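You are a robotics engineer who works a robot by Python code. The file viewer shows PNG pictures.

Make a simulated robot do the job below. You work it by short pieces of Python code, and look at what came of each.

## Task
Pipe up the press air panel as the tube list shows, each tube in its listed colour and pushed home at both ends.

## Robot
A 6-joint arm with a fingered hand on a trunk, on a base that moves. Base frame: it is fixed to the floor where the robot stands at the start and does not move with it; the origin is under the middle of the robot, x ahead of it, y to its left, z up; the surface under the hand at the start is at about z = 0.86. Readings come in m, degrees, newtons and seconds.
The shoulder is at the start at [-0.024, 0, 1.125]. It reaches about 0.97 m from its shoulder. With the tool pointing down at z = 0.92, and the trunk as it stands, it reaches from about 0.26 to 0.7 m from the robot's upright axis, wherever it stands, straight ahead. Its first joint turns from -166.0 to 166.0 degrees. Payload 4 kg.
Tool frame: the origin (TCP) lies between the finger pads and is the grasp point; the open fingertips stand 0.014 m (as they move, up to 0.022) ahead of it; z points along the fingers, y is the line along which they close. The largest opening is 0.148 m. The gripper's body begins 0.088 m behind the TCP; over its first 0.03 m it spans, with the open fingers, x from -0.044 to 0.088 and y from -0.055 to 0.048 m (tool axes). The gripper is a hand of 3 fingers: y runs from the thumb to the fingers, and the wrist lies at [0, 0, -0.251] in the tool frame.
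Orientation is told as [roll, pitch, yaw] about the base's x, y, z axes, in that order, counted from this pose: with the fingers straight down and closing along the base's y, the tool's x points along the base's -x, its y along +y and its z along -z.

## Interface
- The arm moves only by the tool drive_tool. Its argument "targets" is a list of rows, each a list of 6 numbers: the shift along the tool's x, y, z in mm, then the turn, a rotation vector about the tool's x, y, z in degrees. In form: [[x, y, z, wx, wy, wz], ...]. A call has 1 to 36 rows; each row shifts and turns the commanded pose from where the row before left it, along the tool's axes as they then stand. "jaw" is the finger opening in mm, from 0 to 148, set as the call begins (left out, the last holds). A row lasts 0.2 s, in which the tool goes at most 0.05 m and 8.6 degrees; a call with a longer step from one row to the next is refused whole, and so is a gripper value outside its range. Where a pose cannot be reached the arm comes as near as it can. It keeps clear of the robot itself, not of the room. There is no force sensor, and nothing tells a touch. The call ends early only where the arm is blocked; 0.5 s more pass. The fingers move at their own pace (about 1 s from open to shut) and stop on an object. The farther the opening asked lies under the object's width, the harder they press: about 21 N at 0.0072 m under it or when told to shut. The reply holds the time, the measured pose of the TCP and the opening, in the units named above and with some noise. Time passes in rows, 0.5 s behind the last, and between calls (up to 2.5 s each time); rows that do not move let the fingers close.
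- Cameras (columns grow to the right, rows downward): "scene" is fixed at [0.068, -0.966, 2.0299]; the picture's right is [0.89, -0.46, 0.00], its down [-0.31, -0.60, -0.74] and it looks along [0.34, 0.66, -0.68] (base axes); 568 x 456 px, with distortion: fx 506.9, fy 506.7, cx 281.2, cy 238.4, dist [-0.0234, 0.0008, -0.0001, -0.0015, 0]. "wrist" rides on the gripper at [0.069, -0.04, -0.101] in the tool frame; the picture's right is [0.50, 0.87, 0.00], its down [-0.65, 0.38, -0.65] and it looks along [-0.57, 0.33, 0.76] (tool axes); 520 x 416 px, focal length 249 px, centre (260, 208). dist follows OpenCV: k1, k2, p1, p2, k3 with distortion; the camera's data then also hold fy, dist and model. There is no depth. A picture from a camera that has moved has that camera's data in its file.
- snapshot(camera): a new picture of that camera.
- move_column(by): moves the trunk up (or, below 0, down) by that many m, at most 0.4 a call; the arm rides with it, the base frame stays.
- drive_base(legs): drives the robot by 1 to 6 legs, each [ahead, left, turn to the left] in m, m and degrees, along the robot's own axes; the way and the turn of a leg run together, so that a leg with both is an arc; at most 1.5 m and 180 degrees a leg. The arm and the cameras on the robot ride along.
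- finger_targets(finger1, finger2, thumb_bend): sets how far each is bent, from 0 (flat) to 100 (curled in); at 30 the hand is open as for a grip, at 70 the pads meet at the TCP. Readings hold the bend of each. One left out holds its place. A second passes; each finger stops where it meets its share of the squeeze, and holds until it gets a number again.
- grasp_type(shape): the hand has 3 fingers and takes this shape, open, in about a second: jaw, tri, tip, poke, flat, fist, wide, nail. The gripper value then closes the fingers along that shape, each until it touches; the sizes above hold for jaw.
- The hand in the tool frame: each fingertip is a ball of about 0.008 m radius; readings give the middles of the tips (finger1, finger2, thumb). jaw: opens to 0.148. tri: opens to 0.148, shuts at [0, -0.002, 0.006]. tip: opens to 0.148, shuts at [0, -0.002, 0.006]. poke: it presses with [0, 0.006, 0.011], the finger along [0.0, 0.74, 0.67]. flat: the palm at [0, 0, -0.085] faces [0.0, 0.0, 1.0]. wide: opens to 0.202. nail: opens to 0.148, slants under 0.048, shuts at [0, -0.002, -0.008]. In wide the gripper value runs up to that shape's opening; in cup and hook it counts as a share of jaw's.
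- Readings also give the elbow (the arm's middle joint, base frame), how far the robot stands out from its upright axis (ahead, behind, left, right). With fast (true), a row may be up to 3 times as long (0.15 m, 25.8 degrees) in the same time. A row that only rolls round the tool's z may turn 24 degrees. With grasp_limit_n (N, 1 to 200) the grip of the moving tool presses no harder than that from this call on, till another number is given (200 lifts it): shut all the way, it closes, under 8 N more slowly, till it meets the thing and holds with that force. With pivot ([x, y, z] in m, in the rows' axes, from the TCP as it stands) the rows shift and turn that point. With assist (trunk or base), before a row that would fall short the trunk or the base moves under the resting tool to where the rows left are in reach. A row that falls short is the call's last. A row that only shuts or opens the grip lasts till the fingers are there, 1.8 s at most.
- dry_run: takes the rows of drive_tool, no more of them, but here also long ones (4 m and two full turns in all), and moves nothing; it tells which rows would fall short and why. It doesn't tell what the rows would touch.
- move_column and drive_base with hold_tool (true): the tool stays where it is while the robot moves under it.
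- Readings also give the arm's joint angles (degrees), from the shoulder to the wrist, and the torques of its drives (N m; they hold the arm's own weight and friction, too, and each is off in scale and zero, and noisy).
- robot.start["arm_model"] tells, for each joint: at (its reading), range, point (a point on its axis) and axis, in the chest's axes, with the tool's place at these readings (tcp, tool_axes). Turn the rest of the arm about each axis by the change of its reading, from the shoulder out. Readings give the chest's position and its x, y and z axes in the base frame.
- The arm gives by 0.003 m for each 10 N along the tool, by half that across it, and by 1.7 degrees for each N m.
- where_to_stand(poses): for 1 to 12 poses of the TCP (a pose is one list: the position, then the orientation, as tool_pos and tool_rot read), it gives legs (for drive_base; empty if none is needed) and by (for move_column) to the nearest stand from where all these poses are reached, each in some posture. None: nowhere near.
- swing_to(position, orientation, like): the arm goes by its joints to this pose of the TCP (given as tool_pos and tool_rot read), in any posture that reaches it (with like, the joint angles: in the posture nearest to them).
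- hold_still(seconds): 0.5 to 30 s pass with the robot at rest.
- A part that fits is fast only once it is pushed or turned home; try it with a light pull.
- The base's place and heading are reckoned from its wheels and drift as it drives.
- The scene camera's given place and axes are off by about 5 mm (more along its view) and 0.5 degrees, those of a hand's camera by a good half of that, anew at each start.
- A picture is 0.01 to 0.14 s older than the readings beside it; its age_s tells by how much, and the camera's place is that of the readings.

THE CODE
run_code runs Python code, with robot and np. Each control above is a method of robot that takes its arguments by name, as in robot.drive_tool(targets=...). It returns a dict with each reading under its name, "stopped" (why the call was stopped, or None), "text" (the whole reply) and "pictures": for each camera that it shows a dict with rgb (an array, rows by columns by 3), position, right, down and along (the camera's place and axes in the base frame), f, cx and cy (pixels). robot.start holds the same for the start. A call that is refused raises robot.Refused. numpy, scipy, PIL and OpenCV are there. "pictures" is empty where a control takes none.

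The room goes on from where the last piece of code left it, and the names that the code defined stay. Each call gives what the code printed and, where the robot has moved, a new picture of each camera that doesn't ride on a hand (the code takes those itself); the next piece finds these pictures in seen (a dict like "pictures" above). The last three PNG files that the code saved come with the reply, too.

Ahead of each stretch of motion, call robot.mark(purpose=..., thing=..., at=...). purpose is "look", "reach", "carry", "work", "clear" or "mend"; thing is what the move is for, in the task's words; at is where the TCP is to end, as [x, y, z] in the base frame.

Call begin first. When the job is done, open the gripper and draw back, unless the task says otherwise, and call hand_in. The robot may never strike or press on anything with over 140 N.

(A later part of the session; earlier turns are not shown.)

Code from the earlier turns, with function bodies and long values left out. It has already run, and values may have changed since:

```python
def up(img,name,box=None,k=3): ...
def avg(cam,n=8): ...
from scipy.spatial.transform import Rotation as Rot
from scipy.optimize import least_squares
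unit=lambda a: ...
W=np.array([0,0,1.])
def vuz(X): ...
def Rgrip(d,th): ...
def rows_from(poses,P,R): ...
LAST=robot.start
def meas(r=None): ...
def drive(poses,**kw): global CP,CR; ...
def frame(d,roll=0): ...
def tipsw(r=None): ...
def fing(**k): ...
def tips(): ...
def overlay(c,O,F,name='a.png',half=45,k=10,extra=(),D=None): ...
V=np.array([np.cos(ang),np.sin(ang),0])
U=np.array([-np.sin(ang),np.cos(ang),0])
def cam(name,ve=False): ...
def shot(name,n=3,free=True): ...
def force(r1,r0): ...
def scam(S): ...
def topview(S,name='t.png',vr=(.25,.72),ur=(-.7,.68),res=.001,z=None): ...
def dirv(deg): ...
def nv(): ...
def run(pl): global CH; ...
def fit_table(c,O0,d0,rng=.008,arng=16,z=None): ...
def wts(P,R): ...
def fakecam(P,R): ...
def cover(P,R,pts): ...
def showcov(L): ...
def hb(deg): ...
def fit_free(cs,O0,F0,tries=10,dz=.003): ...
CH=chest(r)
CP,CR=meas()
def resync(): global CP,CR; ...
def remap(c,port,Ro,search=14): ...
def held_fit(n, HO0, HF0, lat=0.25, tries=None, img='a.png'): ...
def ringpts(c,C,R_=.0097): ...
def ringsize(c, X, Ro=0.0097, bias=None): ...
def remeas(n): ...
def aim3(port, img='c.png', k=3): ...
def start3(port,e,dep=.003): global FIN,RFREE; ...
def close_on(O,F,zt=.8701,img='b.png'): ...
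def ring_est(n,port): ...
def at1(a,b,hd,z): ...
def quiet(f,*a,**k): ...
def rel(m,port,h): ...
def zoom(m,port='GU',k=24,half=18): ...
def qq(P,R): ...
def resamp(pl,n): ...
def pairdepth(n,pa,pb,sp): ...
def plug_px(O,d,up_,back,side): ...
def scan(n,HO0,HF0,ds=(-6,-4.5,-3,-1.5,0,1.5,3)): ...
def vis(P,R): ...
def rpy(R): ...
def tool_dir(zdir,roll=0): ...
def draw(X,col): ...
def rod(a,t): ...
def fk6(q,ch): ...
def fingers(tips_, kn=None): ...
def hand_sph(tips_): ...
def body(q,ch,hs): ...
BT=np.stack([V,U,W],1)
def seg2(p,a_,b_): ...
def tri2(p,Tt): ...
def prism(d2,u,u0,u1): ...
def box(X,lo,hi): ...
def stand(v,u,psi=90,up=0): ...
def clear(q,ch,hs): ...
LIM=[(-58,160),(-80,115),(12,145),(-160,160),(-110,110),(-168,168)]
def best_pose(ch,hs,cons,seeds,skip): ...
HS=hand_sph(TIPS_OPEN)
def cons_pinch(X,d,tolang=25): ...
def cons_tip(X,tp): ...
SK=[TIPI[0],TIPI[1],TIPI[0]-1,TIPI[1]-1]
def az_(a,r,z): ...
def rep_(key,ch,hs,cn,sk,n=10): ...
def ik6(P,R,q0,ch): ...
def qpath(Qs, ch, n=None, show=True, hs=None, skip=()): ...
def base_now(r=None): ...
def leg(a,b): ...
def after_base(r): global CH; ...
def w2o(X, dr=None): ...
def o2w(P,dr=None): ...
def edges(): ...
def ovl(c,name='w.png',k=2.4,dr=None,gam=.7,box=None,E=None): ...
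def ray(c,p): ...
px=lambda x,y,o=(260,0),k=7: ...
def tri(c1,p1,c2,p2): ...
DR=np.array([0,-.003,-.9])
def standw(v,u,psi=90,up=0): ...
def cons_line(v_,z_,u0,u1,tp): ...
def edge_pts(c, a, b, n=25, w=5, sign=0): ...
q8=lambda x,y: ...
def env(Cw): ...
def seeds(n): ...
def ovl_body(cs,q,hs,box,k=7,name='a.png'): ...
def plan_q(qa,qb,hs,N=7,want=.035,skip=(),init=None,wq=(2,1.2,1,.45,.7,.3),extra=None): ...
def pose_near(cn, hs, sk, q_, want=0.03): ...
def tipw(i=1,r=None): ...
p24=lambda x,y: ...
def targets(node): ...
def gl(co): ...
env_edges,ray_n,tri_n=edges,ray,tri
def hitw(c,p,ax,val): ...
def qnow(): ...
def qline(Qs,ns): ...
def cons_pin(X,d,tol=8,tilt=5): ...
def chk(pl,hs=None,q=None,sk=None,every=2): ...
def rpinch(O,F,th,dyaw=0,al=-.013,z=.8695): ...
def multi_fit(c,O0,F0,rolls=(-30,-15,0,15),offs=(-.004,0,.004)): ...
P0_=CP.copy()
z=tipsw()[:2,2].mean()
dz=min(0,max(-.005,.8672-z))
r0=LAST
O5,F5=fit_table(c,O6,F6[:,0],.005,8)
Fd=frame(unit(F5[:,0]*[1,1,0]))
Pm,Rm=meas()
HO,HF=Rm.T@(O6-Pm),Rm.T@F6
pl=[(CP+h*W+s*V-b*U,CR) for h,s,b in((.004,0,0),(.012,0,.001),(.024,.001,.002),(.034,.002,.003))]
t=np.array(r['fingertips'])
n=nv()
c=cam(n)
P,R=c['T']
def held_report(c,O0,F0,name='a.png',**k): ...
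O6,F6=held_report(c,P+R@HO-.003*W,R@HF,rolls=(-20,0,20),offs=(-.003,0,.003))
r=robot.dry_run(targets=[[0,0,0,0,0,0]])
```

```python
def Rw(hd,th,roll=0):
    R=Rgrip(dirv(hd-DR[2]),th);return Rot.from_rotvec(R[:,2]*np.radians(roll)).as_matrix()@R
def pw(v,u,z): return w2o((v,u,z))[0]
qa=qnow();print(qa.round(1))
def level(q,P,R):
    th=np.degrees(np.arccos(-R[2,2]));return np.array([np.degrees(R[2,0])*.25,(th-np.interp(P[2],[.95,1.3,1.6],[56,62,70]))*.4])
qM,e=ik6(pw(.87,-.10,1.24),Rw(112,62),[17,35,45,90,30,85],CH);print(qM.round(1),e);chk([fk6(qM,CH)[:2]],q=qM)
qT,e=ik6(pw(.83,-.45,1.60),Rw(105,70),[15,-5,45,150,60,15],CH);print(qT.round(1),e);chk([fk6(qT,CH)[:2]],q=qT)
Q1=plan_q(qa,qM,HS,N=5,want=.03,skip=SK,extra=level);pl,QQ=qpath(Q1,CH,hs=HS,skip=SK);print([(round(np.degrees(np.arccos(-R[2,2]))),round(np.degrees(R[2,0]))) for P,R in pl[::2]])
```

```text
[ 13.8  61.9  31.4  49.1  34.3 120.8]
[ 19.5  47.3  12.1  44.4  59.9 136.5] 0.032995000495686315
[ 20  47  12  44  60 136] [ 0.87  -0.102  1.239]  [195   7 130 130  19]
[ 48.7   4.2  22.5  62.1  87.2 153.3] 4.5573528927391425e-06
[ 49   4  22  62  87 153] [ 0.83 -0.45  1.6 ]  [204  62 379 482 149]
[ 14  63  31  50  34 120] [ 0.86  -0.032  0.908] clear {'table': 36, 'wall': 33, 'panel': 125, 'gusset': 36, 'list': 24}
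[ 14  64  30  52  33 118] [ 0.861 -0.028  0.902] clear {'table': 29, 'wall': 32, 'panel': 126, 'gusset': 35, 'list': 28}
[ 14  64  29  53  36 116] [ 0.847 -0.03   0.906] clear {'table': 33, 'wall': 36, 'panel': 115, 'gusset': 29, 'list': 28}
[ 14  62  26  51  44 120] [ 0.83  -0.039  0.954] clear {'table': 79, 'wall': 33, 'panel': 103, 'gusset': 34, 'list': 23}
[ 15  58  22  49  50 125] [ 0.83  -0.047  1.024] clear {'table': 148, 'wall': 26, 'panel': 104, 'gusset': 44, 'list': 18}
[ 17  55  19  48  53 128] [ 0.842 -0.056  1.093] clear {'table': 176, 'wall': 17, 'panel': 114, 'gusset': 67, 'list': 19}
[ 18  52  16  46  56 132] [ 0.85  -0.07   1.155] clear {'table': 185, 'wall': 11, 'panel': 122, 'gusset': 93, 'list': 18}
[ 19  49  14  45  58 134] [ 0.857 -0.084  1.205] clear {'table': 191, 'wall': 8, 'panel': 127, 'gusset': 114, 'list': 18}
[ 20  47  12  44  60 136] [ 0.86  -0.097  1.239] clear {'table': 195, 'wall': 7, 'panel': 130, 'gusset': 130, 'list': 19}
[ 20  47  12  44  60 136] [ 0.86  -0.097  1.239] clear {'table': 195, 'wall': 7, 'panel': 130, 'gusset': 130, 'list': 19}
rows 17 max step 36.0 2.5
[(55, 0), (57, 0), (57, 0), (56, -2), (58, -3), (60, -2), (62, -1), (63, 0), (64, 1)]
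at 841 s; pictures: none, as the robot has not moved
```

```python
def wq(v,u,z,hd,th,seed,roll=0):
    q,e=ik6(pw(v,u,z),Rw(hd,th,roll),seed,CH);D=clear(q,CH,HS)[0].copy();D[SK,0]=1;print((v,u,z,hd,th),np.round(q).astype(int),'%.0e'%e if e>1e-3 else '',np.round(D.min(0)*1000).astype(int));return q
qA=wq(.875,-.08,1.02,107,58,qa)
qM=wq(.875,-.20,1.20,106,62,qA)
qN=wq(.86,-.32,1.42,98,66,qM)
qT=wq(.84,-.45,1.60,92,72,qN)
qU=wq(.67,-.45,1.60,122,72,qT)
qV=wq(.55,-.27,1.36,118,60,qU)
qW=wq(.53,-.26,1.27,112,55,qV)
qX=wq(.52,-.45,1.10,110,42,qW)
qY=wq(.50,-.57,.95,112,32,qX)
qZ=wq(.495,-.60,.888,112,30,qY)
```

```text
(0.875, -0.08, 1.02, 107, 58) [ 17  45  50  59  36 109]  [146  23 132  49   8]
(0.875, -0.2, 1.2, 106, 62) [ 22  16  74  63  41 108]  [212  25 135 131  90]
(0.86, -0.32, 1.42, 98, 66) [ 26  -3  67  45  51 138]  [210  47 195 282 159]
(0.84, -0.45, 1.6, 92, 72) [ 41  -7  40  45  73 156]  [206  75 379 481 170]
(0.67, -0.45, 1.6, 122, 72) [ 17  -4  35  49  78 151]  [213 158 354 460 162]
(0.55, -0.27, 1.36, 118, 60) [-15   7  60  15  45 160]  [214 183 107 199 127]
(0.53, -0.26, 1.27, 112, 55) [-20   8  71   0  36 175]  [212 183  98 164 125]
(0.52, -0.45, 1.1, 110, 42) [-33 -10 116 -30  26 213]  [208 180 236 291 131]
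(0.5, -0.57, 0.95, 112, 32) [-45  -6 137 -61  20 254]  [ 93 188 339 393  98]
(0.495, -0.6, 0.888, 112, 30) [-47   1 142 -89  19 286]  [ 32 189 366 420  80]
at 841 s; pictures: none, as the robot has not moved
```

```python
def hdth(R):
    a=vuz(R@Rgrip([1,0,0],50).T@[1,0,0]);y=np.cross(W,R[:,0]);y=vuz(y)
    return round(np.degrees(np.arctan2(y[1],y[0]))+DR[2]),round(np.degrees(np.arccos(-R[2,2]))),round(np.degrees(R[2,0]))
def wq2(v,u,z,q4,q5,seed):
    X=pw(v,u,z);mk_=lambda x:np.array([x[0],x[1],x[2],q4,q5,x[3]])
    s=least_squares(lambda x:(lambda o:np.r_[(o[0]-X)*10,o[1][2,0]])(fk6(mk_(x),CH)),[seed[0],seed[1],seed[2],180-q4]);q=mk_(s.x)
    D,C,P,R=clear(q,CH,HS);D=D.copy();D[SK,0]=1;print((v,u,z),np.round(q).astype(int),hdth(R),'%.0e'%s.cost if s.cost>1e-6 else '',np.round(D.min(0)*1000).astype(int));return q
qV=wq2(.55,-.27,1.36,35,42,qV)
qW=wq2(.535,-.26,1.27,42,28,qV)
qX=wq2(.52,-.45,1.10,65,8,qW)
qY=wq2(.505,-.57,.95,85,-12,qX)
qZ=wq2(.495,-.605,.888,92,-19,qY)
qA=wq(.872,-.055,1.00,108,58,qa);qB=wq(.88,-.125,1.10,109,60,qA)
pl1,QQ1=qpath([qa,qA,qB,qM,qN,qT],CH,hs=HS,skip=SK);print([hdth(R) for P,R in pl1[::3]])
print(robot.dry_run(targets=rows_from(pl1[:36],CP,CR))['text'][:200])
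pl2,QQ2=qpath([qT,qU,qV,qW,qX,qY,qZ],CH,n=20,show=False)
print(robot.dry_run(targets=rows_from(pl1[2::3]+pl2,CP,CR))['text'][:500])
```

```text
(0.55, -0.27, 1.36) [-10   6  65  35  42 139] (126, 66, 0)  [216 182  99 193 131]
(0.535, -0.26, 1.27) [-13   5  80  42  28 130] (124, 65, 0)  [215 183  77 147 132]
(0.52, -0.45, 1.1) [-24 -13 126  65   8 105] (125, 55, 0)  [211 174 230 284  81]
(0.505, -0.57, 0.95) [-41  -8 143  85 -12  99] (119, 38, 0)  [ 89 185 337 391  88]
(0.495, -0.605, 0.888) [-48   1 143  92 -19 106] (112, 30, 0)  [ 32 189 370 424  80]
(0.872, -0.055, 1.0, 108, 58) [ 16  52  38  54  38 115]  [126  21 130  52  12]
(0.88, -0.125, 1.1, 109, 60) [ 20  33  60  63  40 105]  [212  10 139  84  38]
[ 14  60  33  50  35 120] [ 0.858 -0.035  0.928] clear {'table': 56, 'wall': 33, 'panel': 124, 'gusset': 41, 'list': 19}
[ 15  56  36  52  37 117] [ 0.861 -0.043  0.968] clear {'table': 95, 'wall': 26, 'panel': 128, 'gusset': 49, 'list': 13}
[ 17  50  42  56  39 114] [ 0.865 -0.059  1.016] clear {'table': 141, 'wall': 18, 'panel': 132, 'gusset': 54, 'list': 10}
[ 18  41  52  60  39 109] [ 0.87  -0.09   1.065] clear {'table': 190, 'wall': 12, 'panel': 137, 'gusset': 69, 'list': 18}
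[ 20  31  62  63  40 106] [ 0.871 -0.129  1.117] clear {'table': 212, 'wall': 12, 'panel': 138, 'gusset': 90, 'list': 46}
[ 21  22  70  63  40 107] [ 0.87  -0.17   1.173] clear {'table': 212, 'wall': 19, 'panel': 135, 'gusset': 115, 'list': 81}
[ 23  14  73  60  42 112] [ 0.866 -0.207  1.233] clear {'table': 211, 'wall': 26, 'panel': 136, 'gusset': 147, 'list': 106}
[ 24   8  71  55  45 121] [ 0.864 -0.237  1.301] clear {'table': 211, 'wall': 30, 'panel': 138, 'gusset': 182, 'list': 125}
[ 25   3  69  50  48 129] [ 0.86  -0.273  1.362] clear {'table': 211, 'wall': 37, 'panel': 156, 'gusset': 227, 'list': 144}
[ 27  -2  66  46  52 137] [ 0.856 -0.312  1.418] clear {'table': 210, 'wall': 45, 'panel': 194, 'gusset': 280, 'list': 158}
[ 30  -4  60  45  57 143] [ 0.858 -0.344  1.477] clear {'table': 209, 'wall': 44, 'panel': 246, 'gusset': 340, 'list': 163}
[ 34  -5  53  45  63 148] [ 0.856 -0.378  1.527] clear {'table': 208, 'wall': 48, 'panel': 296, 'gusset': 394, 'list': 166}
[ 37  -6  47  45  68 152] [ 0.849 -0.409  1.564] clear {'table': 207, 'wall': 58, 'panel': 336, 'gusset': 437, 'list': 168}
[ 40  -7  42  45  72 155] [ 0.84  -0.435  1.591] clear {'table': 206, 'wall': 69, 'panel': 367, 'gusset': 469, 'list': 170}
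[ 41  -7  40  45  73 156] [ 0.836 -0.446  1.6  ] clear {'table': 206, 'wall': 75, 'panel': 379, 'gusset': 481, 'list': 170}
rows 28 max step 37.1 1.6
[(106, 55, 0), (108, 58, 0), (109, 59, 0), (108, 61, 0), (105, 63, 0), (103, 64, 0), (98, 66, 0), (96, 69, -1), (94, 71, -1), (92, 72, 0)]
every row is in reach
fingertips at the last pose, as now bent (base frame): [[0.923, -0.253, 1.585], [0.898, -0.259, 1.59], [0.921, -0.295, 1.585]]
every row is in reach
fingertips at the last pose, as now bent (base frame): [[0.625, -0.488, 0.874], [0.602, -0.5, 0.877], [0.632, -0.519, 0.902]]
at 841 s; pictures: scene
```

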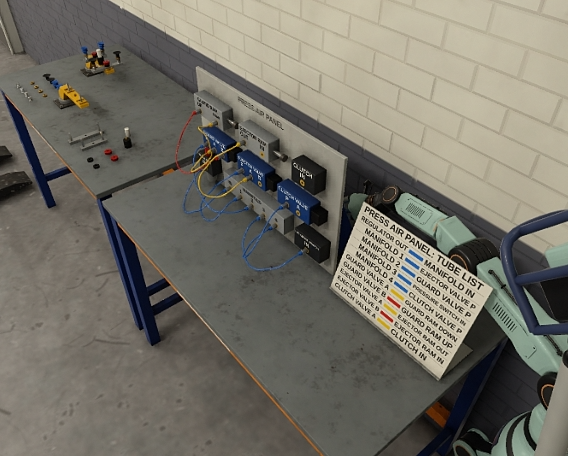

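```python
qB=wq(.873,-.11,1.10,108,60,qA);qM=wq(.88,-.15,1.22,104,62,qB);qN=wq(.885,-.205,1.35,100,65,qM)
pl1,QQ1=qpath([qa,qA,qB,qM,qN],CH,n=24,hs=HS,skip=SK)
assert min((lambda D:D[:,1:].min())(clear(q,CH,HS)[0]) for q in QQ1)>.006
r=run(pl1);tips()
n=nv();shot(n,3,free=False);c=cam(n);ovl(c,gam=.6,E=[]);print(n)
S=avg('scene',3);up(S['rgb'],'s.png',(300,60,568,300),4)
```

```text
(0.873, -0.11, 1.1, 108, 60) [ 18  35  56  60  39 110]  [213  20 131  76  29]
(0.88, -0.15, 1.22, 104, 62) [ 20  25  57  52  42 123]  [212  22 134 130  67]
(0.885, -0.205, 1.35, 100, 65) [ 23  16  51  44  49 137]  [211  20 146 202  99]
[ 14  61  32  50  35 120] [ 0.858 -0.035  0.923] clear {'table': 51, 'wall': 34, 'panel': 124, 'gusset': 39, 'list': 20}
[ 15  58  34  51  36 118] [ 0.86  -0.039  0.952] clear {'table': 79, 'wall': 29, 'panel': 126, 'gusset': 46, 'list': 14}
[ 16  54  37  54  38 116] [ 0.862 -0.047  0.987] clear {'table': 113, 'wall': 23, 'panel': 129, 'gusset': 50, 'list': 13}
[ 17  48  43  56  38 114] [ 0.863 -0.061  1.026] clear {'table': 152, 'wall': 19, 'panel': 131, 'gusset': 55, 'list': 8}
[ 17  41  50  58  39 112] [ 0.864 -0.083  1.066] clear {'table': 192, 'wall': 19, 'panel': 132, 'gusset': 65, 'list': 14}
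[ 18  35  55  59  39 111] [ 0.865 -0.105  1.109] clear {'table': 213, 'wall': 20, 'panel': 132, 'gusset': 81, 'list': 30}
[ 19  31  56  56  40 116] [ 0.868 -0.121  1.155] clear {'table': 213, 'wall': 20, 'panel': 133, 'gusset': 101, 'list': 45}
[ 20  27  56  53  42 121] [ 0.87  -0.137  1.2  ] clear {'table': 212, 'wall': 22, 'panel': 134, 'gusset': 121, 'list': 59}
[ 20  23  56  50  43 125] [ 0.873 -0.153  1.243] clear {'table': 212, 'wall': 21, 'panel': 135, 'gusset': 140, 'list': 73}
[ 21  21  54  48  45 129] [ 0.875 -0.168  1.282] clear {'table': 212, 'wall': 20, 'panel': 136, 'gusset': 159, 'list': 83}
[ 22  19  53  46  47 133] [ 0.876 -0.182  1.315] clear {'table': 212, 'wall': 20, 'panel': 137, 'gusset': 177, 'list': 90}
[ 22  17  51  44  48 136] [ 0.877 -0.195  1.34 ] clear {'table': 211, 'wall': 20, 'panel': 143, 'gusset': 194, 'list': 96}
[ 23  16  51  44  49 137] [ 0.877 -0.2    1.35 ] clear {'table': 211, 'wall': 20, 'panel': 146, 'gusset': 202, 'list': 99}
rows 24 max step 24.6 0.9
t 845.7 stop None tcp [ 0.8773 -0.2007  1.3478] err mm [ 0.2 -0.7 -2.2] deg [-0.17  0.37  0.01] q [ 22.8  16.3  51.3  44.3  49.1 136.5] tq [  0.58 -18.52  -8.26   0.55  -0.62   0.11] bend [63.0, 65.0, 96.0] op 0.0274
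tips [[-13.1, 12.8, 8.9], [-7.9, -12.6, 7.6], [-24.9, 0.0, -29.5]] world [[0.8893, -0.1958, 1.3321], [0.8642, -0.1996, 1.3375], [0.8843, -0.2373, 1.3378]]
W355
at 848 s; pictures: scene, w.png, s.png
```

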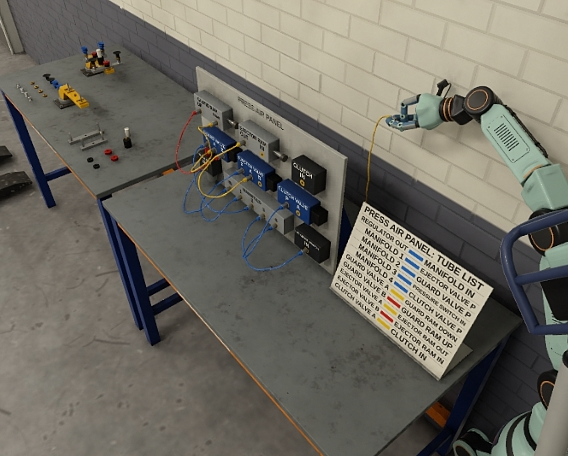

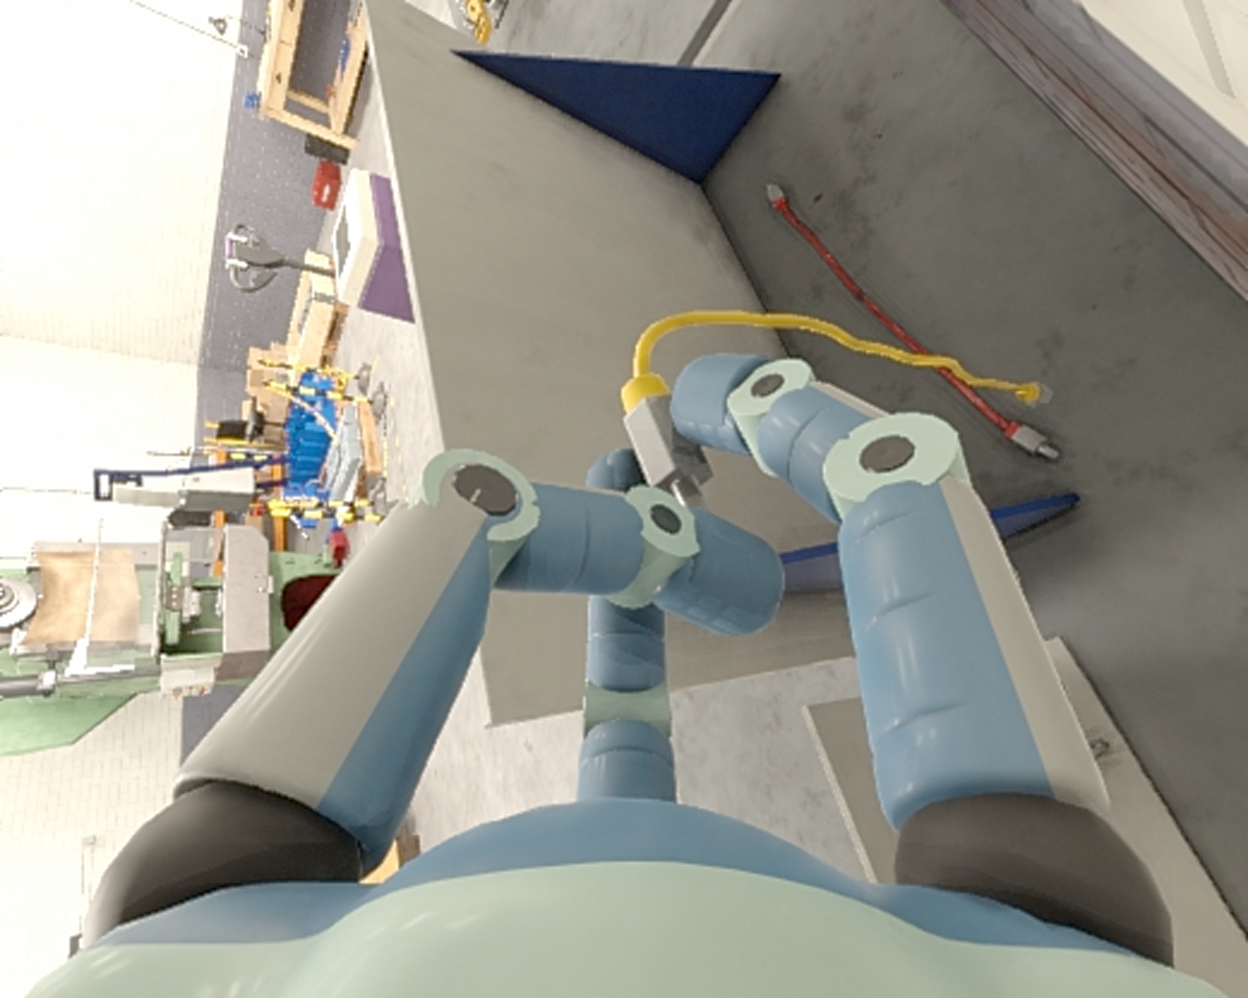

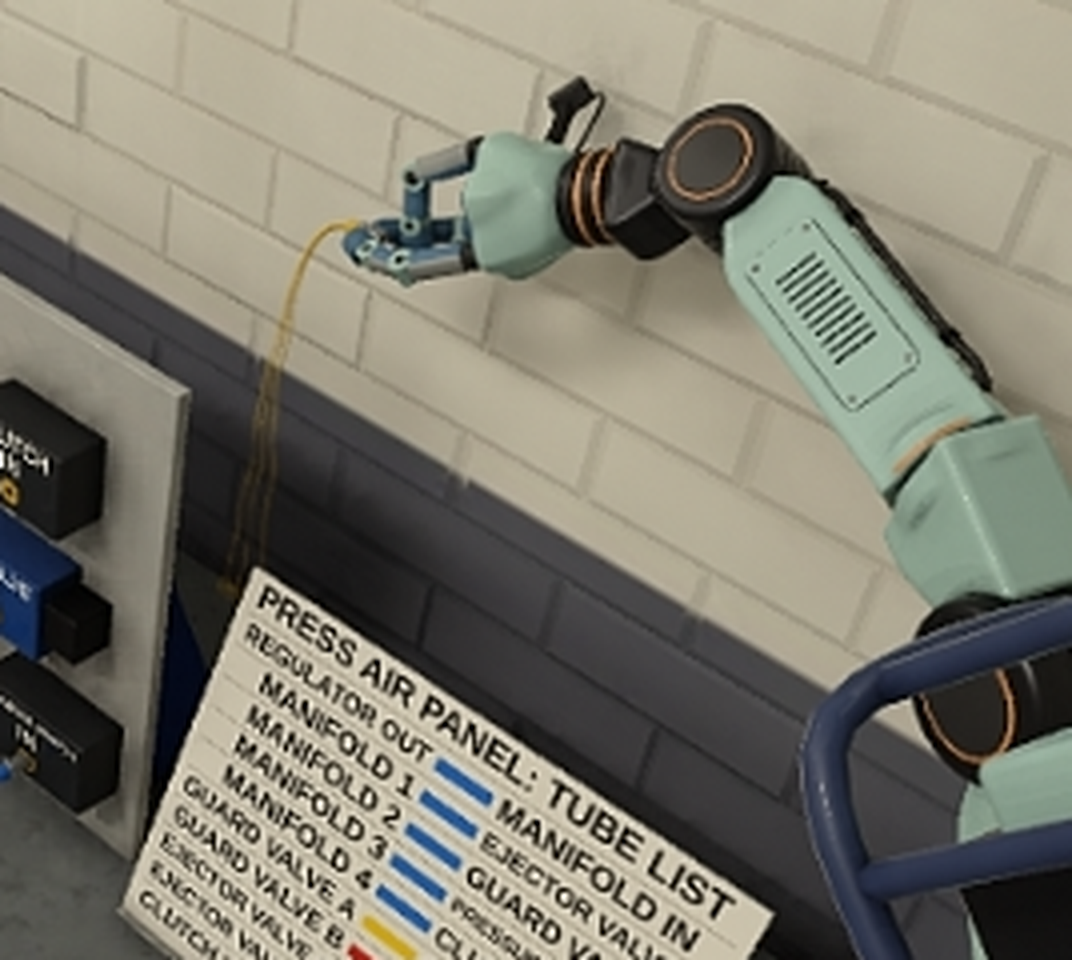

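```python
cs=scam(S);c0=cam(n)
def tri_sw(ps,pw_):
    a=cs['position']@BT;d1=ray_n(cs,ps)@BT;b=o2w(c0['position'])[0];d2=o2w(c0['position']+ray_n(c0,pw_))[0]-b
    s=np.linalg.lstsq(np.stack([d1,-d2],1),b-a,rcond=None)[0];return (a+s[0]*d1).round(3),(b+s[1]*d2).round(3)
print(tri_sw(px(230,585,(300,60),4),p24(1030,392)))
for v_ in(.85,.87): a=cs['position']@BT;d1=ray_n(cs,px(230,585,(300,60),4))@BT;print(a+d1*(v_-a[0])/d1[0])
print(o2w(tipsw()[:2].mean(0)))
# has the list moved?
ovl(cs,'s.png',4,dr=np.zeros(3),box=(300,170,540,400))
```

```text
(array([ 0.887, -0.111,  0.971]), array([ 0.887, -0.11 ,  0.972]))
[ 0.85   -0.1421  1.0097]
[ 0.87   -0.1255  0.9891]
[[ 0.8846 -0.2027  1.3348]]
at 848 s; pictures: s.png
```

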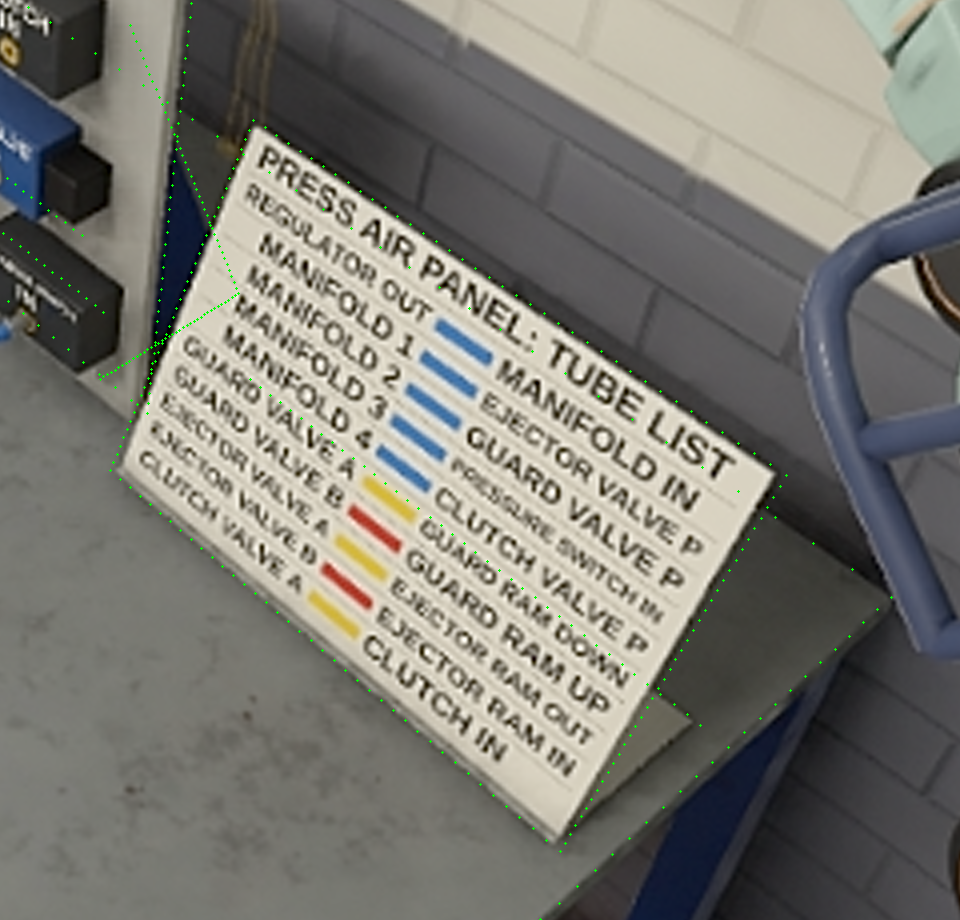

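```python
qV=wq2(.555,-.255,1.325,38,36,qV)
qO=wq(.865,-.33,1.50,96,69,qN);qT=wq(.83,-.44,1.605,95,73,qO);qU=wq(.68,-.44,1.605,120,73,qT)
pl,QQ=qpath([qnow(),qO,qT,qU,qV],CH,n=36,hs=HS,skip=SK)
r=run(pl);tips()
n=nv();shot(n,1,free=False);c=cam(n);ovl(c,gam=.6,E=[]);print(n)
```

```text
(0.555, -0.255, 1.325) [-10   6  70  38  36 135] (124, 66, 0)  [216 182  76 160 129]
(0.865, -0.33, 1.5, 96, 69) [ 28   2  49  41  60 148]  [210  44 253 348 149]
(0.83, -0.44, 1.605, 95, 73) [ 39  -5  37  47  73 156]  [207  80 374 478 166]
(0.68, -0.44, 1.605, 120, 73) [ 18  -2  32  48  77 153]  [213 154 352 459 158]
[ 23  15  51  44  50 138] [ 0.877 -0.207  1.361] clear {'table': 211, 'wall': 21, 'panel': 151, 'gusset': 211, 'list': 102}
[ 24  13  50  43  51 139] [ 0.876 -0.226  1.388] clear {'table': 211, 'wall': 22, 'panel': 162, 'gusset': 234, 'list': 111}
[ 25  10  50  42  53 142] [ 0.874 -0.25   1.419] clear {'table': 211, 'wall': 26, 'panel': 181, 'gusset': 263, 'list': 121}
[ 26   7  49  42  56 144] [ 0.869 -0.279  1.453] clear {'table': 210, 'wall': 31, 'panel': 207, 'gusset': 297, 'list': 132}
[ 28   3  49  41  59 147] [ 0.863 -0.312  1.488] clear {'table': 210, 'wall': 40, 'panel': 240, 'gusset': 335, 'list': 145}
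[ 31   0  46  42  63 150] [ 0.856 -0.349  1.528] clear {'table': 209, 'wall': 47, 'panel': 282, 'gusset': 380, 'list': 153}
[ 35  -2  42  44  68 153] [ 0.846 -0.389  1.567] clear {'table': 208, 'wall': 58, 'panel': 327, 'gusset': 428, 'list': 159}
[ 37  -4  38  46  73 155] [ 0.824 -0.426  1.599] clear {'table': 207, 'wall': 81, 'panel': 363, 'gusset': 467, 'list': 164}
[ 31  -4  35  47  75 155] [ 0.771 -0.43   1.604] clear {'table': 209, 'wall': 119, 'panel': 359, 'gusset': 465, 'list': 163}
[ 23  -3  33  48  76 153] [ 0.71  -0.432  1.604] clear {'table': 211, 'wall': 141, 'panel': 350, 'gusset': 457, 'list': 160}
[ 16  -2  35  47  74 151] [ 0.675 -0.418  1.593] clear {'table': 214, 'wall': 153, 'panel': 330, 'gusset': 437, 'list': 156}
[ 11   0  41  46  68 149] [ 0.667 -0.376  1.561] clear {'table': 215, 'wall': 157, 'panel': 280, 'gusset': 387, 'list': 152}
[  7   1  47  44  62 146] [ 0.654 -0.339  1.523] clear {'table': 217, 'wall': 169, 'panel': 228, 'gusset': 335, 'list': 148}
[  3   2  52  43  56 144] [ 0.636 -0.309  1.483] clear {'table': 218, 'wall': 182, 'panel': 178, 'gusset': 286, 'list': 144}
[  0   3  57  42  50 141] [ 0.615 -0.287  1.442] clear {'table': 219, 'wall': 182, 'panel': 135, 'gusset': 242, 'list': 140}
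[ -4   4  62  40  45 139] [ 0.594 -0.271  1.403] clear {'table': 218, 'wall': 182, 'panel': 102, 'gusset': 206, 'list': 136}
[ -7   5  66  39  41 137] [ 0.573 -0.261  1.367] clear {'table': 217, 'wall': 182, 'panel': 81, 'gusset': 181, 'list': 133}
[ -9   6  69  38  37 136] [ 0.556 -0.256  1.337] clear {'table': 216, 'wall': 182, 'panel': 75, 'gusset': 165, 'list': 130}
[-10   6  70  38  36 135] [ 0.548 -0.255  1.325] clear {'table': 216, 'wall': 182, 'panel': 76, 'gusset': 160, 'list': 129}
rows 36 max step 30.5 5.1
t 858.3 stop None tcp [ 0.5482 -0.2529  1.3257] err mm [0.2 2.3 0.7] deg [-0.04  0.22 -0.05] q [-10.    6.2  70.3  38.4  36.  135.2] tq [ -0.15 -16.33  -8.27   0.55  -0.61   0.09] bend [63.0, 65.0, 96.0] op 0.027
tips [[-14.1, 13.1, 9.3], [-7.9, -12.6, 7.6], [-24.9, 0.0, -29.5]] world [[0.5574, -0.2432, 1.309], [0.5357, -0.257, 1.3154], [0.5692, -0.2834, 1.315]]
W356
at 859 s; pictures: scene, w.png
```

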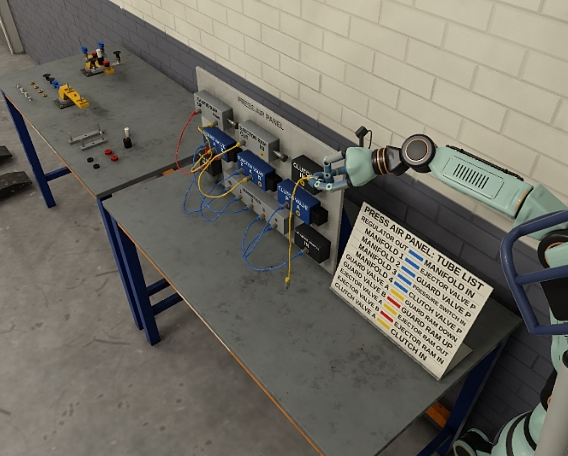

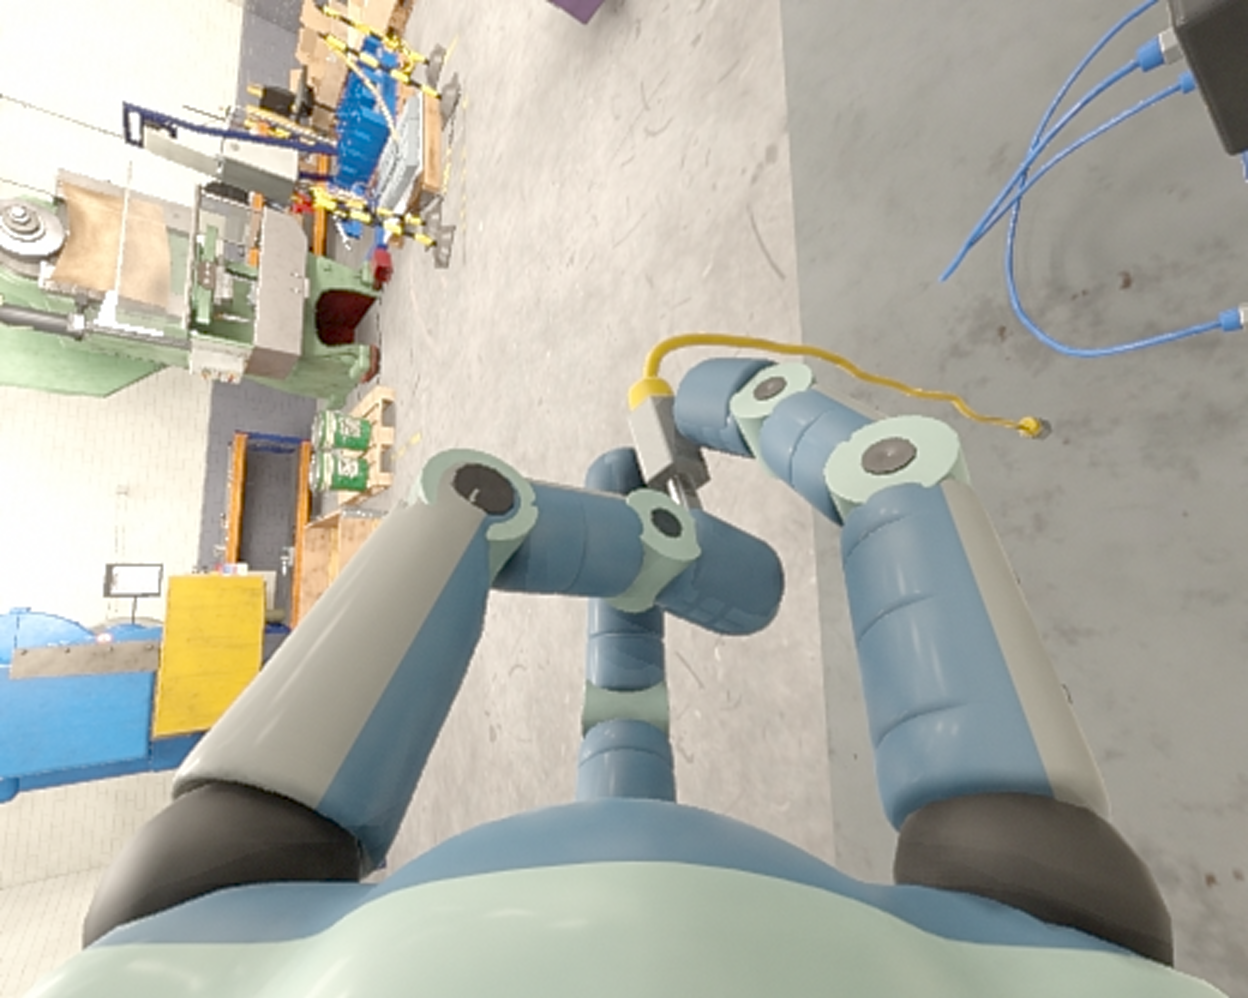

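```python
qW=wq2(.552,-.268,1.262,44,26,qV);qX=wq2(.535,-.43,1.135,62,9,qW);qY=wq2(.512,-.565,.975,83,-10,qX);qZ=wq2(.498,-.605,.896,92,-18,qY)
pl,QQ=qpath([qnow(),qW,qX,qY,qZ],CH,n=28,hs=HS,skip=SK)
r=run(pl);tips()
n=nv();shot(n,3,free=False);c=cam(n);ovl(c,gam=.7,E=[]);print(n)
S=avg('scene',4);topview(S,'t.png',vr=(.25,.72),ur=(-.72,.2))
```

```text
(0.552, -0.268, 1.262) [-12   3  84  44  26 128] (122, 65, 0)  [215 183  75 142 141]
(0.535, -0.43, 1.135) [-21 -14 123  62   9 109] (122, 58, 0)  [212 173 215 270  89]
(0.512, -0.565, 0.975) [-39 -12 143  83 -10  98] (121, 42, 0)  [112 169 333 387  89]
(0.498, -0.605, 0.896) [-47  -1 143  92 -18 103] (114, 30, 0)  [ 40 189 368 422  80]
[-10   6  73  39  34 134] [ 0.547 -0.256  1.315] clear {'table': 216, 'wall': 183, 'panel': 77, 'gusset': 155, 'list': 131}
[-11   4  78  41  30 131] [ 0.545 -0.261  1.29 ] clear {'table': 216, 'wall': 183, 'panel': 81, 'gusset': 146, 'list': 136}
[-12   2  85  44  26 127] [ 0.542 -0.274  1.263] clear {'table': 215, 'wall': 183, 'panel': 80, 'gusset': 148, 'list': 143}
[-14  -1  93  48  22 123] [ 0.534 -0.301  1.238] clear {'table': 215, 'wall': 183, 'panel': 97, 'gusset': 168, 'list': 150}
[-16  -5 102  52  18 119] [ 0.527 -0.335  1.212] clear {'table': 214, 'wall': 183, 'panel': 127, 'gusset': 199, 'list': 133}
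[-18  -9 111  56  14 115] [ 0.525 -0.374  1.181] clear {'table': 213, 'wall': 183, 'panel': 164, 'gusset': 226, 'list': 115}
[-21 -13 120  61  10 110] [ 0.527 -0.417  1.145] clear {'table': 212, 'wall': 177, 'panel': 203, 'gusset': 259, 'list': 95}
[-24 -14 126  66   6 107] [ 0.519 -0.45   1.106] clear {'table': 211, 'wall': 172, 'panel': 233, 'gusset': 287, 'list': 84}
[-29 -13 131  71   1 104] [ 0.508 -0.479  1.067] clear {'table': 197, 'wall': 170, 'panel': 260, 'gusset': 314, 'list': 84}
[-33 -13 136  76  -3 102] [ 0.504 -0.511  1.03 ] clear {'table': 162, 'wall': 169, 'panel': 288, 'gusset': 342, 'list': 86}
[-37 -13 141  80  -7  99] [ 0.506 -0.544  0.995] clear {'table': 130, 'wall': 169, 'panel': 316, 'gusset': 370, 'list': 88}
[-40 -10 143  84 -11  99] [ 0.505 -0.569  0.962] clear {'table': 100, 'wall': 177, 'panel': 336, 'gusset': 390, 'list': 90}
[-44  -6 143  88 -14 101] [ 0.5   -0.586  0.931] clear {'table': 72, 'wall': 188, 'panel': 350, 'gusset': 404, 'list': 85}
[-46  -2 143  91 -17 103] [ 0.497 -0.6    0.906] clear {'table': 49, 'wall': 189, 'panel': 363, 'gusset': 417, 'list': 82}
[-47  -1 143  92 -18 103] [ 0.496 -0.606  0.896] clear {'table': 40, 'wall': 189, 'panel': 368, 'gusset': 422, 'list': 80}
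rows 28 max step 28.1 2.5
t 867.9 stop None tcp [ 0.4964 -0.6075  0.8964] err mm [-0.1 -1.5  0.4] deg [-0.03  0.21 -0.13] q [-47.3  -1.  143.8  90.9 -17.9 104.7] tq [-0.63 -9.16 -5.29 -0.03  0.02  0.02] bend [63.0, 66.0, 96.0] op 0.0271
tips [[-14.1, 13.1, 9.3], [-7.8, -13.1, 8.5], [-24.9, 0.0, -29.5]] world [[0.5113, -0.6088, 0.8812], [0.4854, -0.6151, 0.8852], [0.5116, -0.6405, 0.9092]]
W357
at 868 s; pictures: scene, w.png, t.png
```

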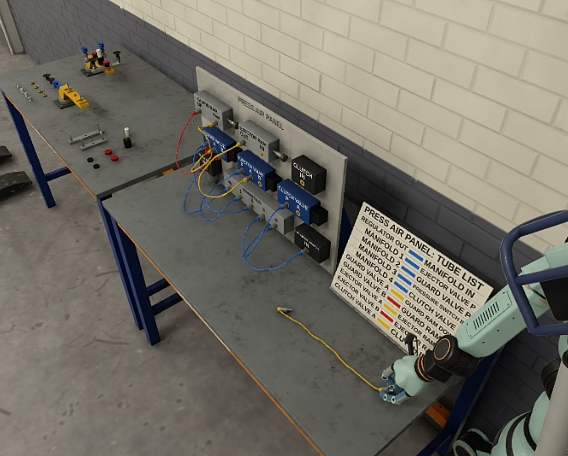

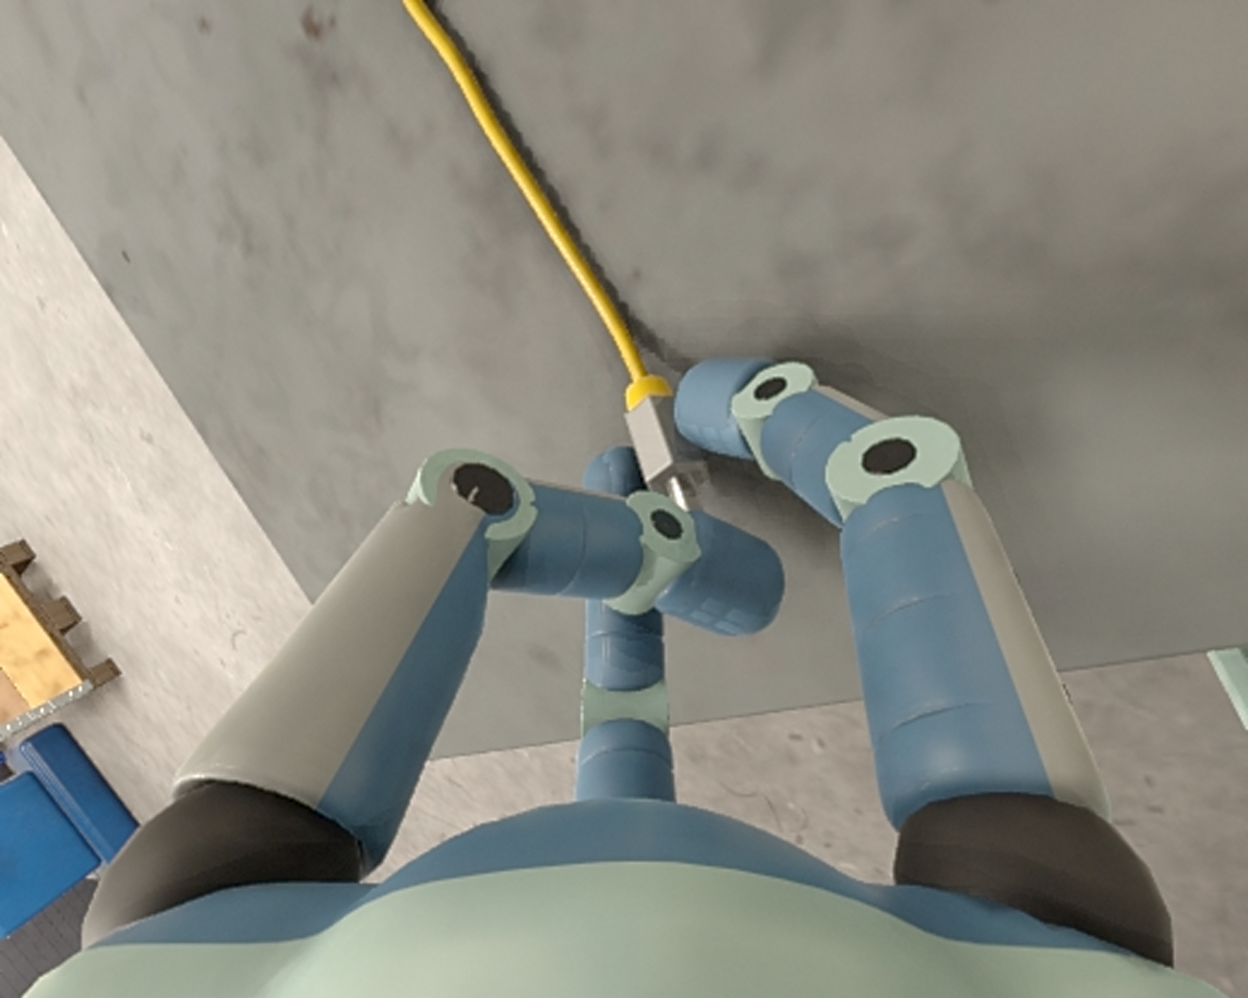

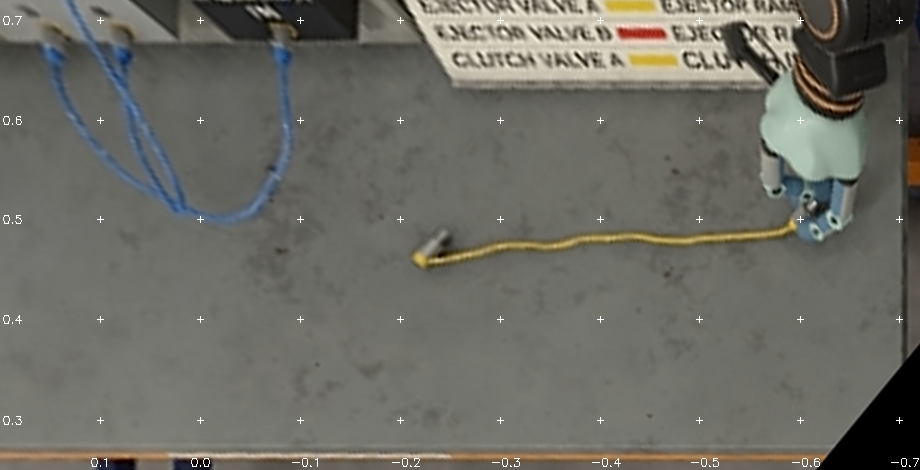

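```python
qZ2=wq(.492,-.637,.897,112,23,qZ);print(qZ2)
pl,QQ=qpath([qnow(),qZ2],CH,n=5,hs=HS,skip=SK)
r=run(pl);tips()
S=avg('scene',4);topview(S,'t.png',vr=(.35,.65),ur=(-.72,-.1),res=.0006)
```

```text
(0.492, -0.637, 0.897, 112, 23) [-52  -2 141 123 -23  78]  [ 45 190 391 445  89]
[-51.6871  -1.5537 140.8106 123.1603 -22.5061  78.2641]
[-48  -1 143  97 -19  99] [ 0.496 -0.609  0.896] clear {'table': 41, 'wall': 189, 'panel': 370, 'gusset': 425, 'list': 81}
[-50  -1 142 111 -21  88] [ 0.494 -0.623  0.897] clear {'table': 43, 'wall': 190, 'panel': 380, 'gusset': 435, 'list': 85}
[-52  -2 141 123 -23  78] [ 0.491 -0.638  0.897] clear {'table': 45, 'wall': 190, 'panel': 391, 'gusset': 445, 'list': 89}
[-52  -2 141 123 -23  78] [ 0.491 -0.638  0.897] clear {'table': 45, 'wall': 190, 'panel': 391, 'gusset': 445, 'list': 89}
rows 5 max step 8.9 1.9
t 869.8 stop None tcp [ 0.4921 -0.6387  0.8964] err mm [ 1.1 -0.6 -0.6] deg [-0.26  0.11  0.01] q [-51.3  -1.8 140.9 124.  -22.1  77.2] tq [-0.63 -9.24 -5.33 -0.14  0.28  0.19] bend [63.0, 66.0, 95.0] op 0.0271
tips [[-14.1, 13.1, 9.3], [-7.8, -13.1, 8.5], [-24.9, 0.0, -29.5]] world [[0.5078, -0.6422, 0.8823], [0.4815, -0.6474, 0.8856], [0.5056, -0.6703, 0.9139]]
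at 870 s; pictures: scene, t.png
```

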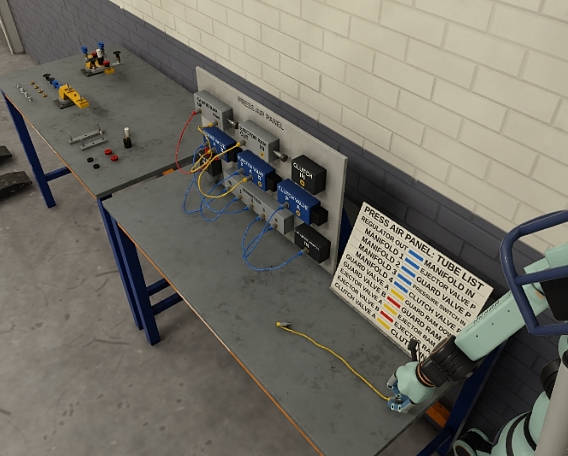

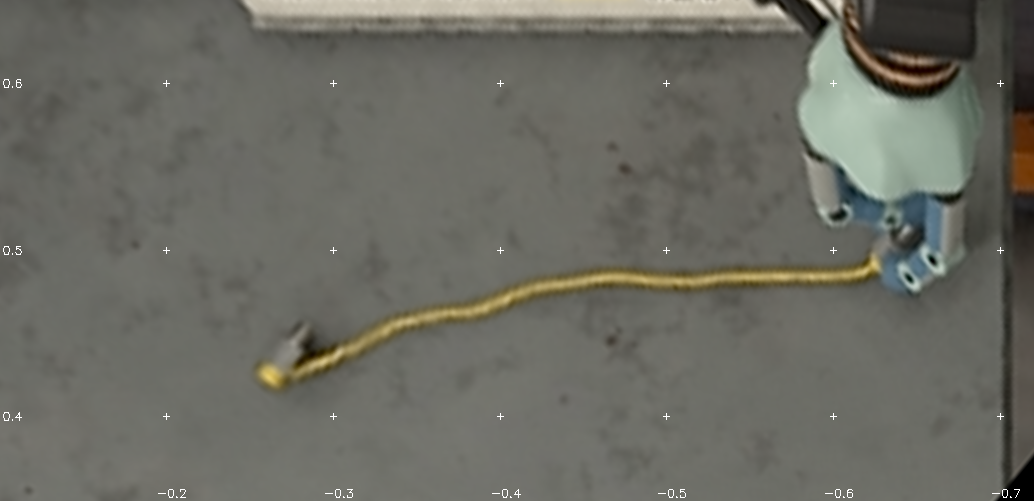

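```python
r=run([(CP-.003*W+.002*U,CR),(CP-.005*W+.003*U,CR)])
robot.mark(purpose='clear',thing='yellow tube',at=(CP+.05*W).tolist())
r=fing(finger1=62,finger2=61)
n=nv();shot(n,4,free=False);c=cam(n);ovl(c,gam=.7,E=[],k=4,box=(150,80,420,330));print(n)
c5=cam('W355');a_=hitw(c5,p24(1040,446),2,.8677);b_=hitw(c5,p24(1005,428),2,.8677);print('red',a_,b_)
```

```text
t 870.8 stop None tcp [ 0.4915 -0.6349  0.8927] err mm [0.5 0.2 0.7] deg [-0.3   0.2   0.01] q [-50.6  -0.9 140.7 122.9 -21.4  77.9] tq [-1.11 -8.94 -5.09 -0.18  0.07  0.13] bend [63.0, 66.0, 96.0] op 0.0267
t 872.1 stop None tcp [ 0.4916 -0.6349  0.8926] err mm [0.6 0.2 0.6] deg [-0.3   0.2   0.01] q [-50.6  -0.9 140.7 122.8 -21.4  77.9] tq [-1.1  -9.22 -5.1  -0.07  0.22  0.09] bend [62.0, 61.0, 96.0] op 0.0279
tips [[-12.4, 19.3, 6.5], [-11.8, -21.0, 6.5], [-24.9, 0.0, -29.5]] world [[0.5128, -0.6356, 0.8817], [0.4755, -0.6508, 0.8821], [0.5051, -0.6665, 0.9101]]
W358
red [ 0.8528 -0.1163  0.8677] [ 0.8394 -0.0885  0.8677]
at 872 s; pictures: scene, w.png
```

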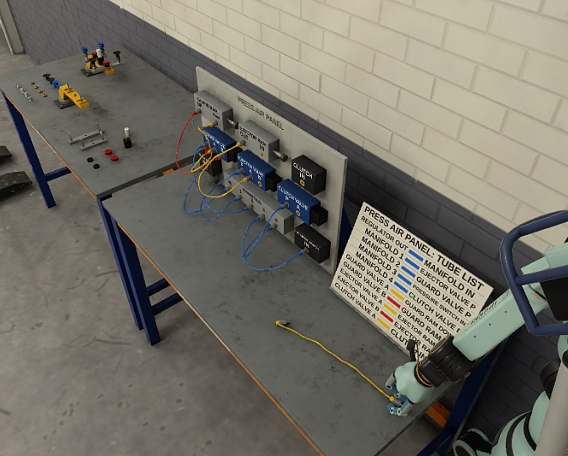

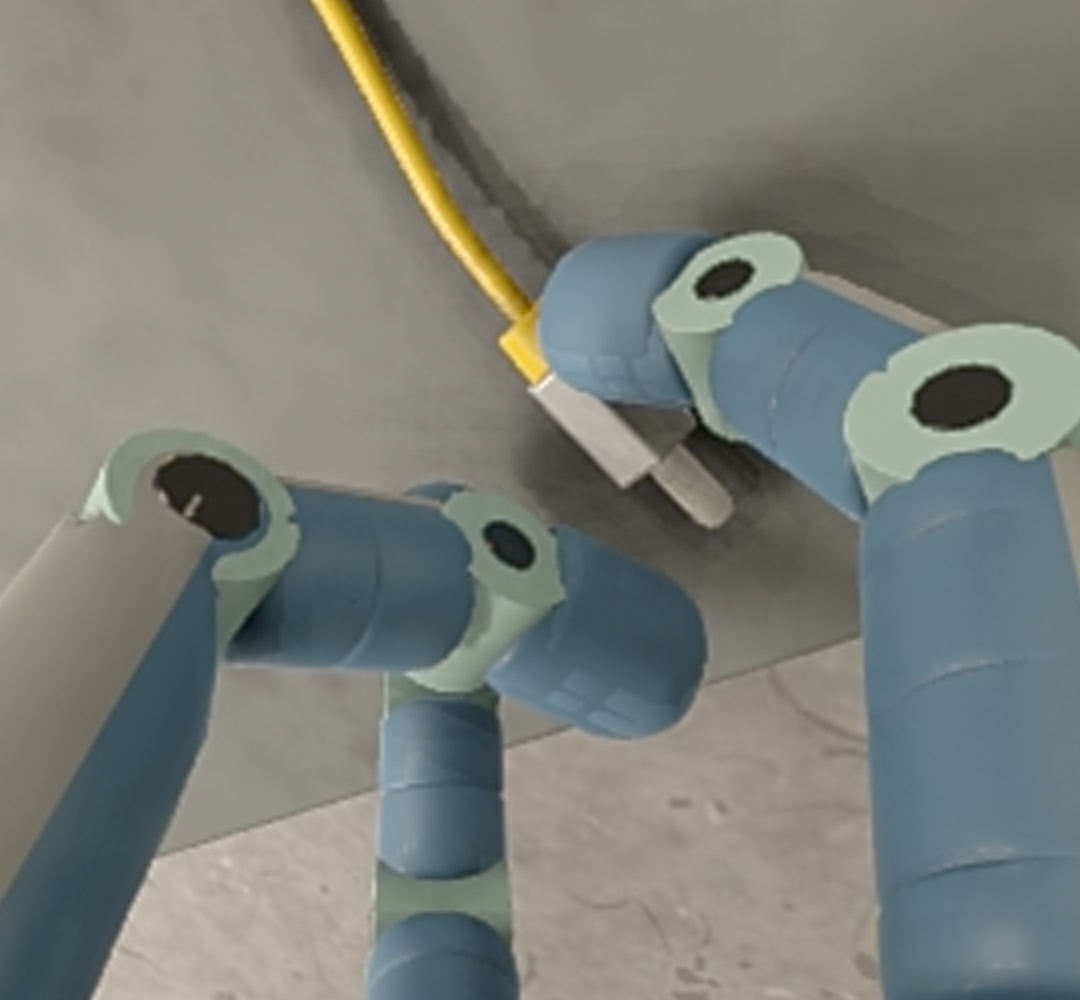

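```python
Or,Fr=fit_table(c5,w2o(a_)[0],unit(w2o(a_)[0]-w2o(b_)[0]),.004,12);overlay(c5,Or,Fr,k=14,half=25);print(o2w(Or))
LIM[2]=(24,145)
for dv in(0,.015,.03,.045):
  for tol in(8,20):
    print(dv,tol,end=' ');q=pose_near(cons_pin(Or+dv*V-.012*Fr[:,0]+.001*W,Fr[:,0],tol,6),HS,SK,[14,64,25,35,55,125],want=.015);D=clear(q,CH,HS)[0];print('     ',hdth(fk6(q,CH)[1]),D[:,3].argmin())
```

```text
plug [ 0.8436 -0.1124  0.8677] dir -68.4 roll -10.8 score 7.96
[[ 0.8528 -0.1169  0.8677]]
0 8 [ 12.5  62.9  24.   26.   56.6 145.4] tcp [ 0.849 -0.099  0.88 ] z [-0.23  0.51 -0.83] {'table': 20, 'wall': 48, 'panel': 104, 'gusset': -8, 'list': 17}
      (105, 34, -6) 34
0 20 [ 12.5  62.9  24.   26.   56.6 145.4] tcp [ 0.849 -0.099  0.88 ] z [-0.23  0.51 -0.83] {'table': 20, 'wall': 48, 'panel': 104, 'gusset': -8, 'list': 17}
      (105, 34, -6) 34
0.015 8 [ 16.2  64.4  24.   38.7  57.9 122.4] tcp [ 0.862 -0.101  0.88 ] z [-0.36  0.54 -0.76] {'table': 18, 'wall': 5, 'panel': 131, 'gusset': -4, 'list': 39}
      (119, 40, -3) 34
0.015 20 [ 16.   64.3  24.   38.3  58.4 107.9] tcp [ 0.86  -0.103  0.88 ] z [-0.36  0.53 -0.77] {'table': 16, 'wall': 7, 'panel': 136, 'gusset': 1, 'list': 38}
      (130, 40, 6) 34
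0.03 8 [ 15.7  63.7  24.   32.4  56.7 123.4] tcp [ 0.876 -0.101  0.88 ] z [-0.28  0.54 -0.8 ] {'table': 20, 'wall': 11, 'panel': 143, 'gusset': 6, 'list': 36}
      (119, 37, 2) 34
0.03 20 [ 15.6  63.6  24.   32.1  56.9 116.4] tcp [ 0.875 -0.102  0.88 ] z [-0.28  0.53 -0.8 ] {'table': 18, 'wall': 12, 'panel': 147, 'gusset': 9, 'list': 35}
      (125, 37, 6) 34
0.045 8 [ 15.5  62.7  25.2  27.9  54.8 124.8] tcp [ 0.89  -0.102  0.88 ] z [-0.21  0.54 -0.82] {'table': 20, 'wall': 13, 'panel': 155, 'gusset': 17, 'list': 33}
      (118, 35, 5) 34
0.045 20 [ 15.5  62.7  25.2  27.9  54.8 124.8] tcp [ 0.89  -0.102  0.88 ] z [-0.21  0.54 -0.82] {'table': 20, 'wall': 13, 'panel': 155, 'gusset': 17, 'list': 33}
      (118, 35, 5) 34
at 872 s; pictures: a.png
```

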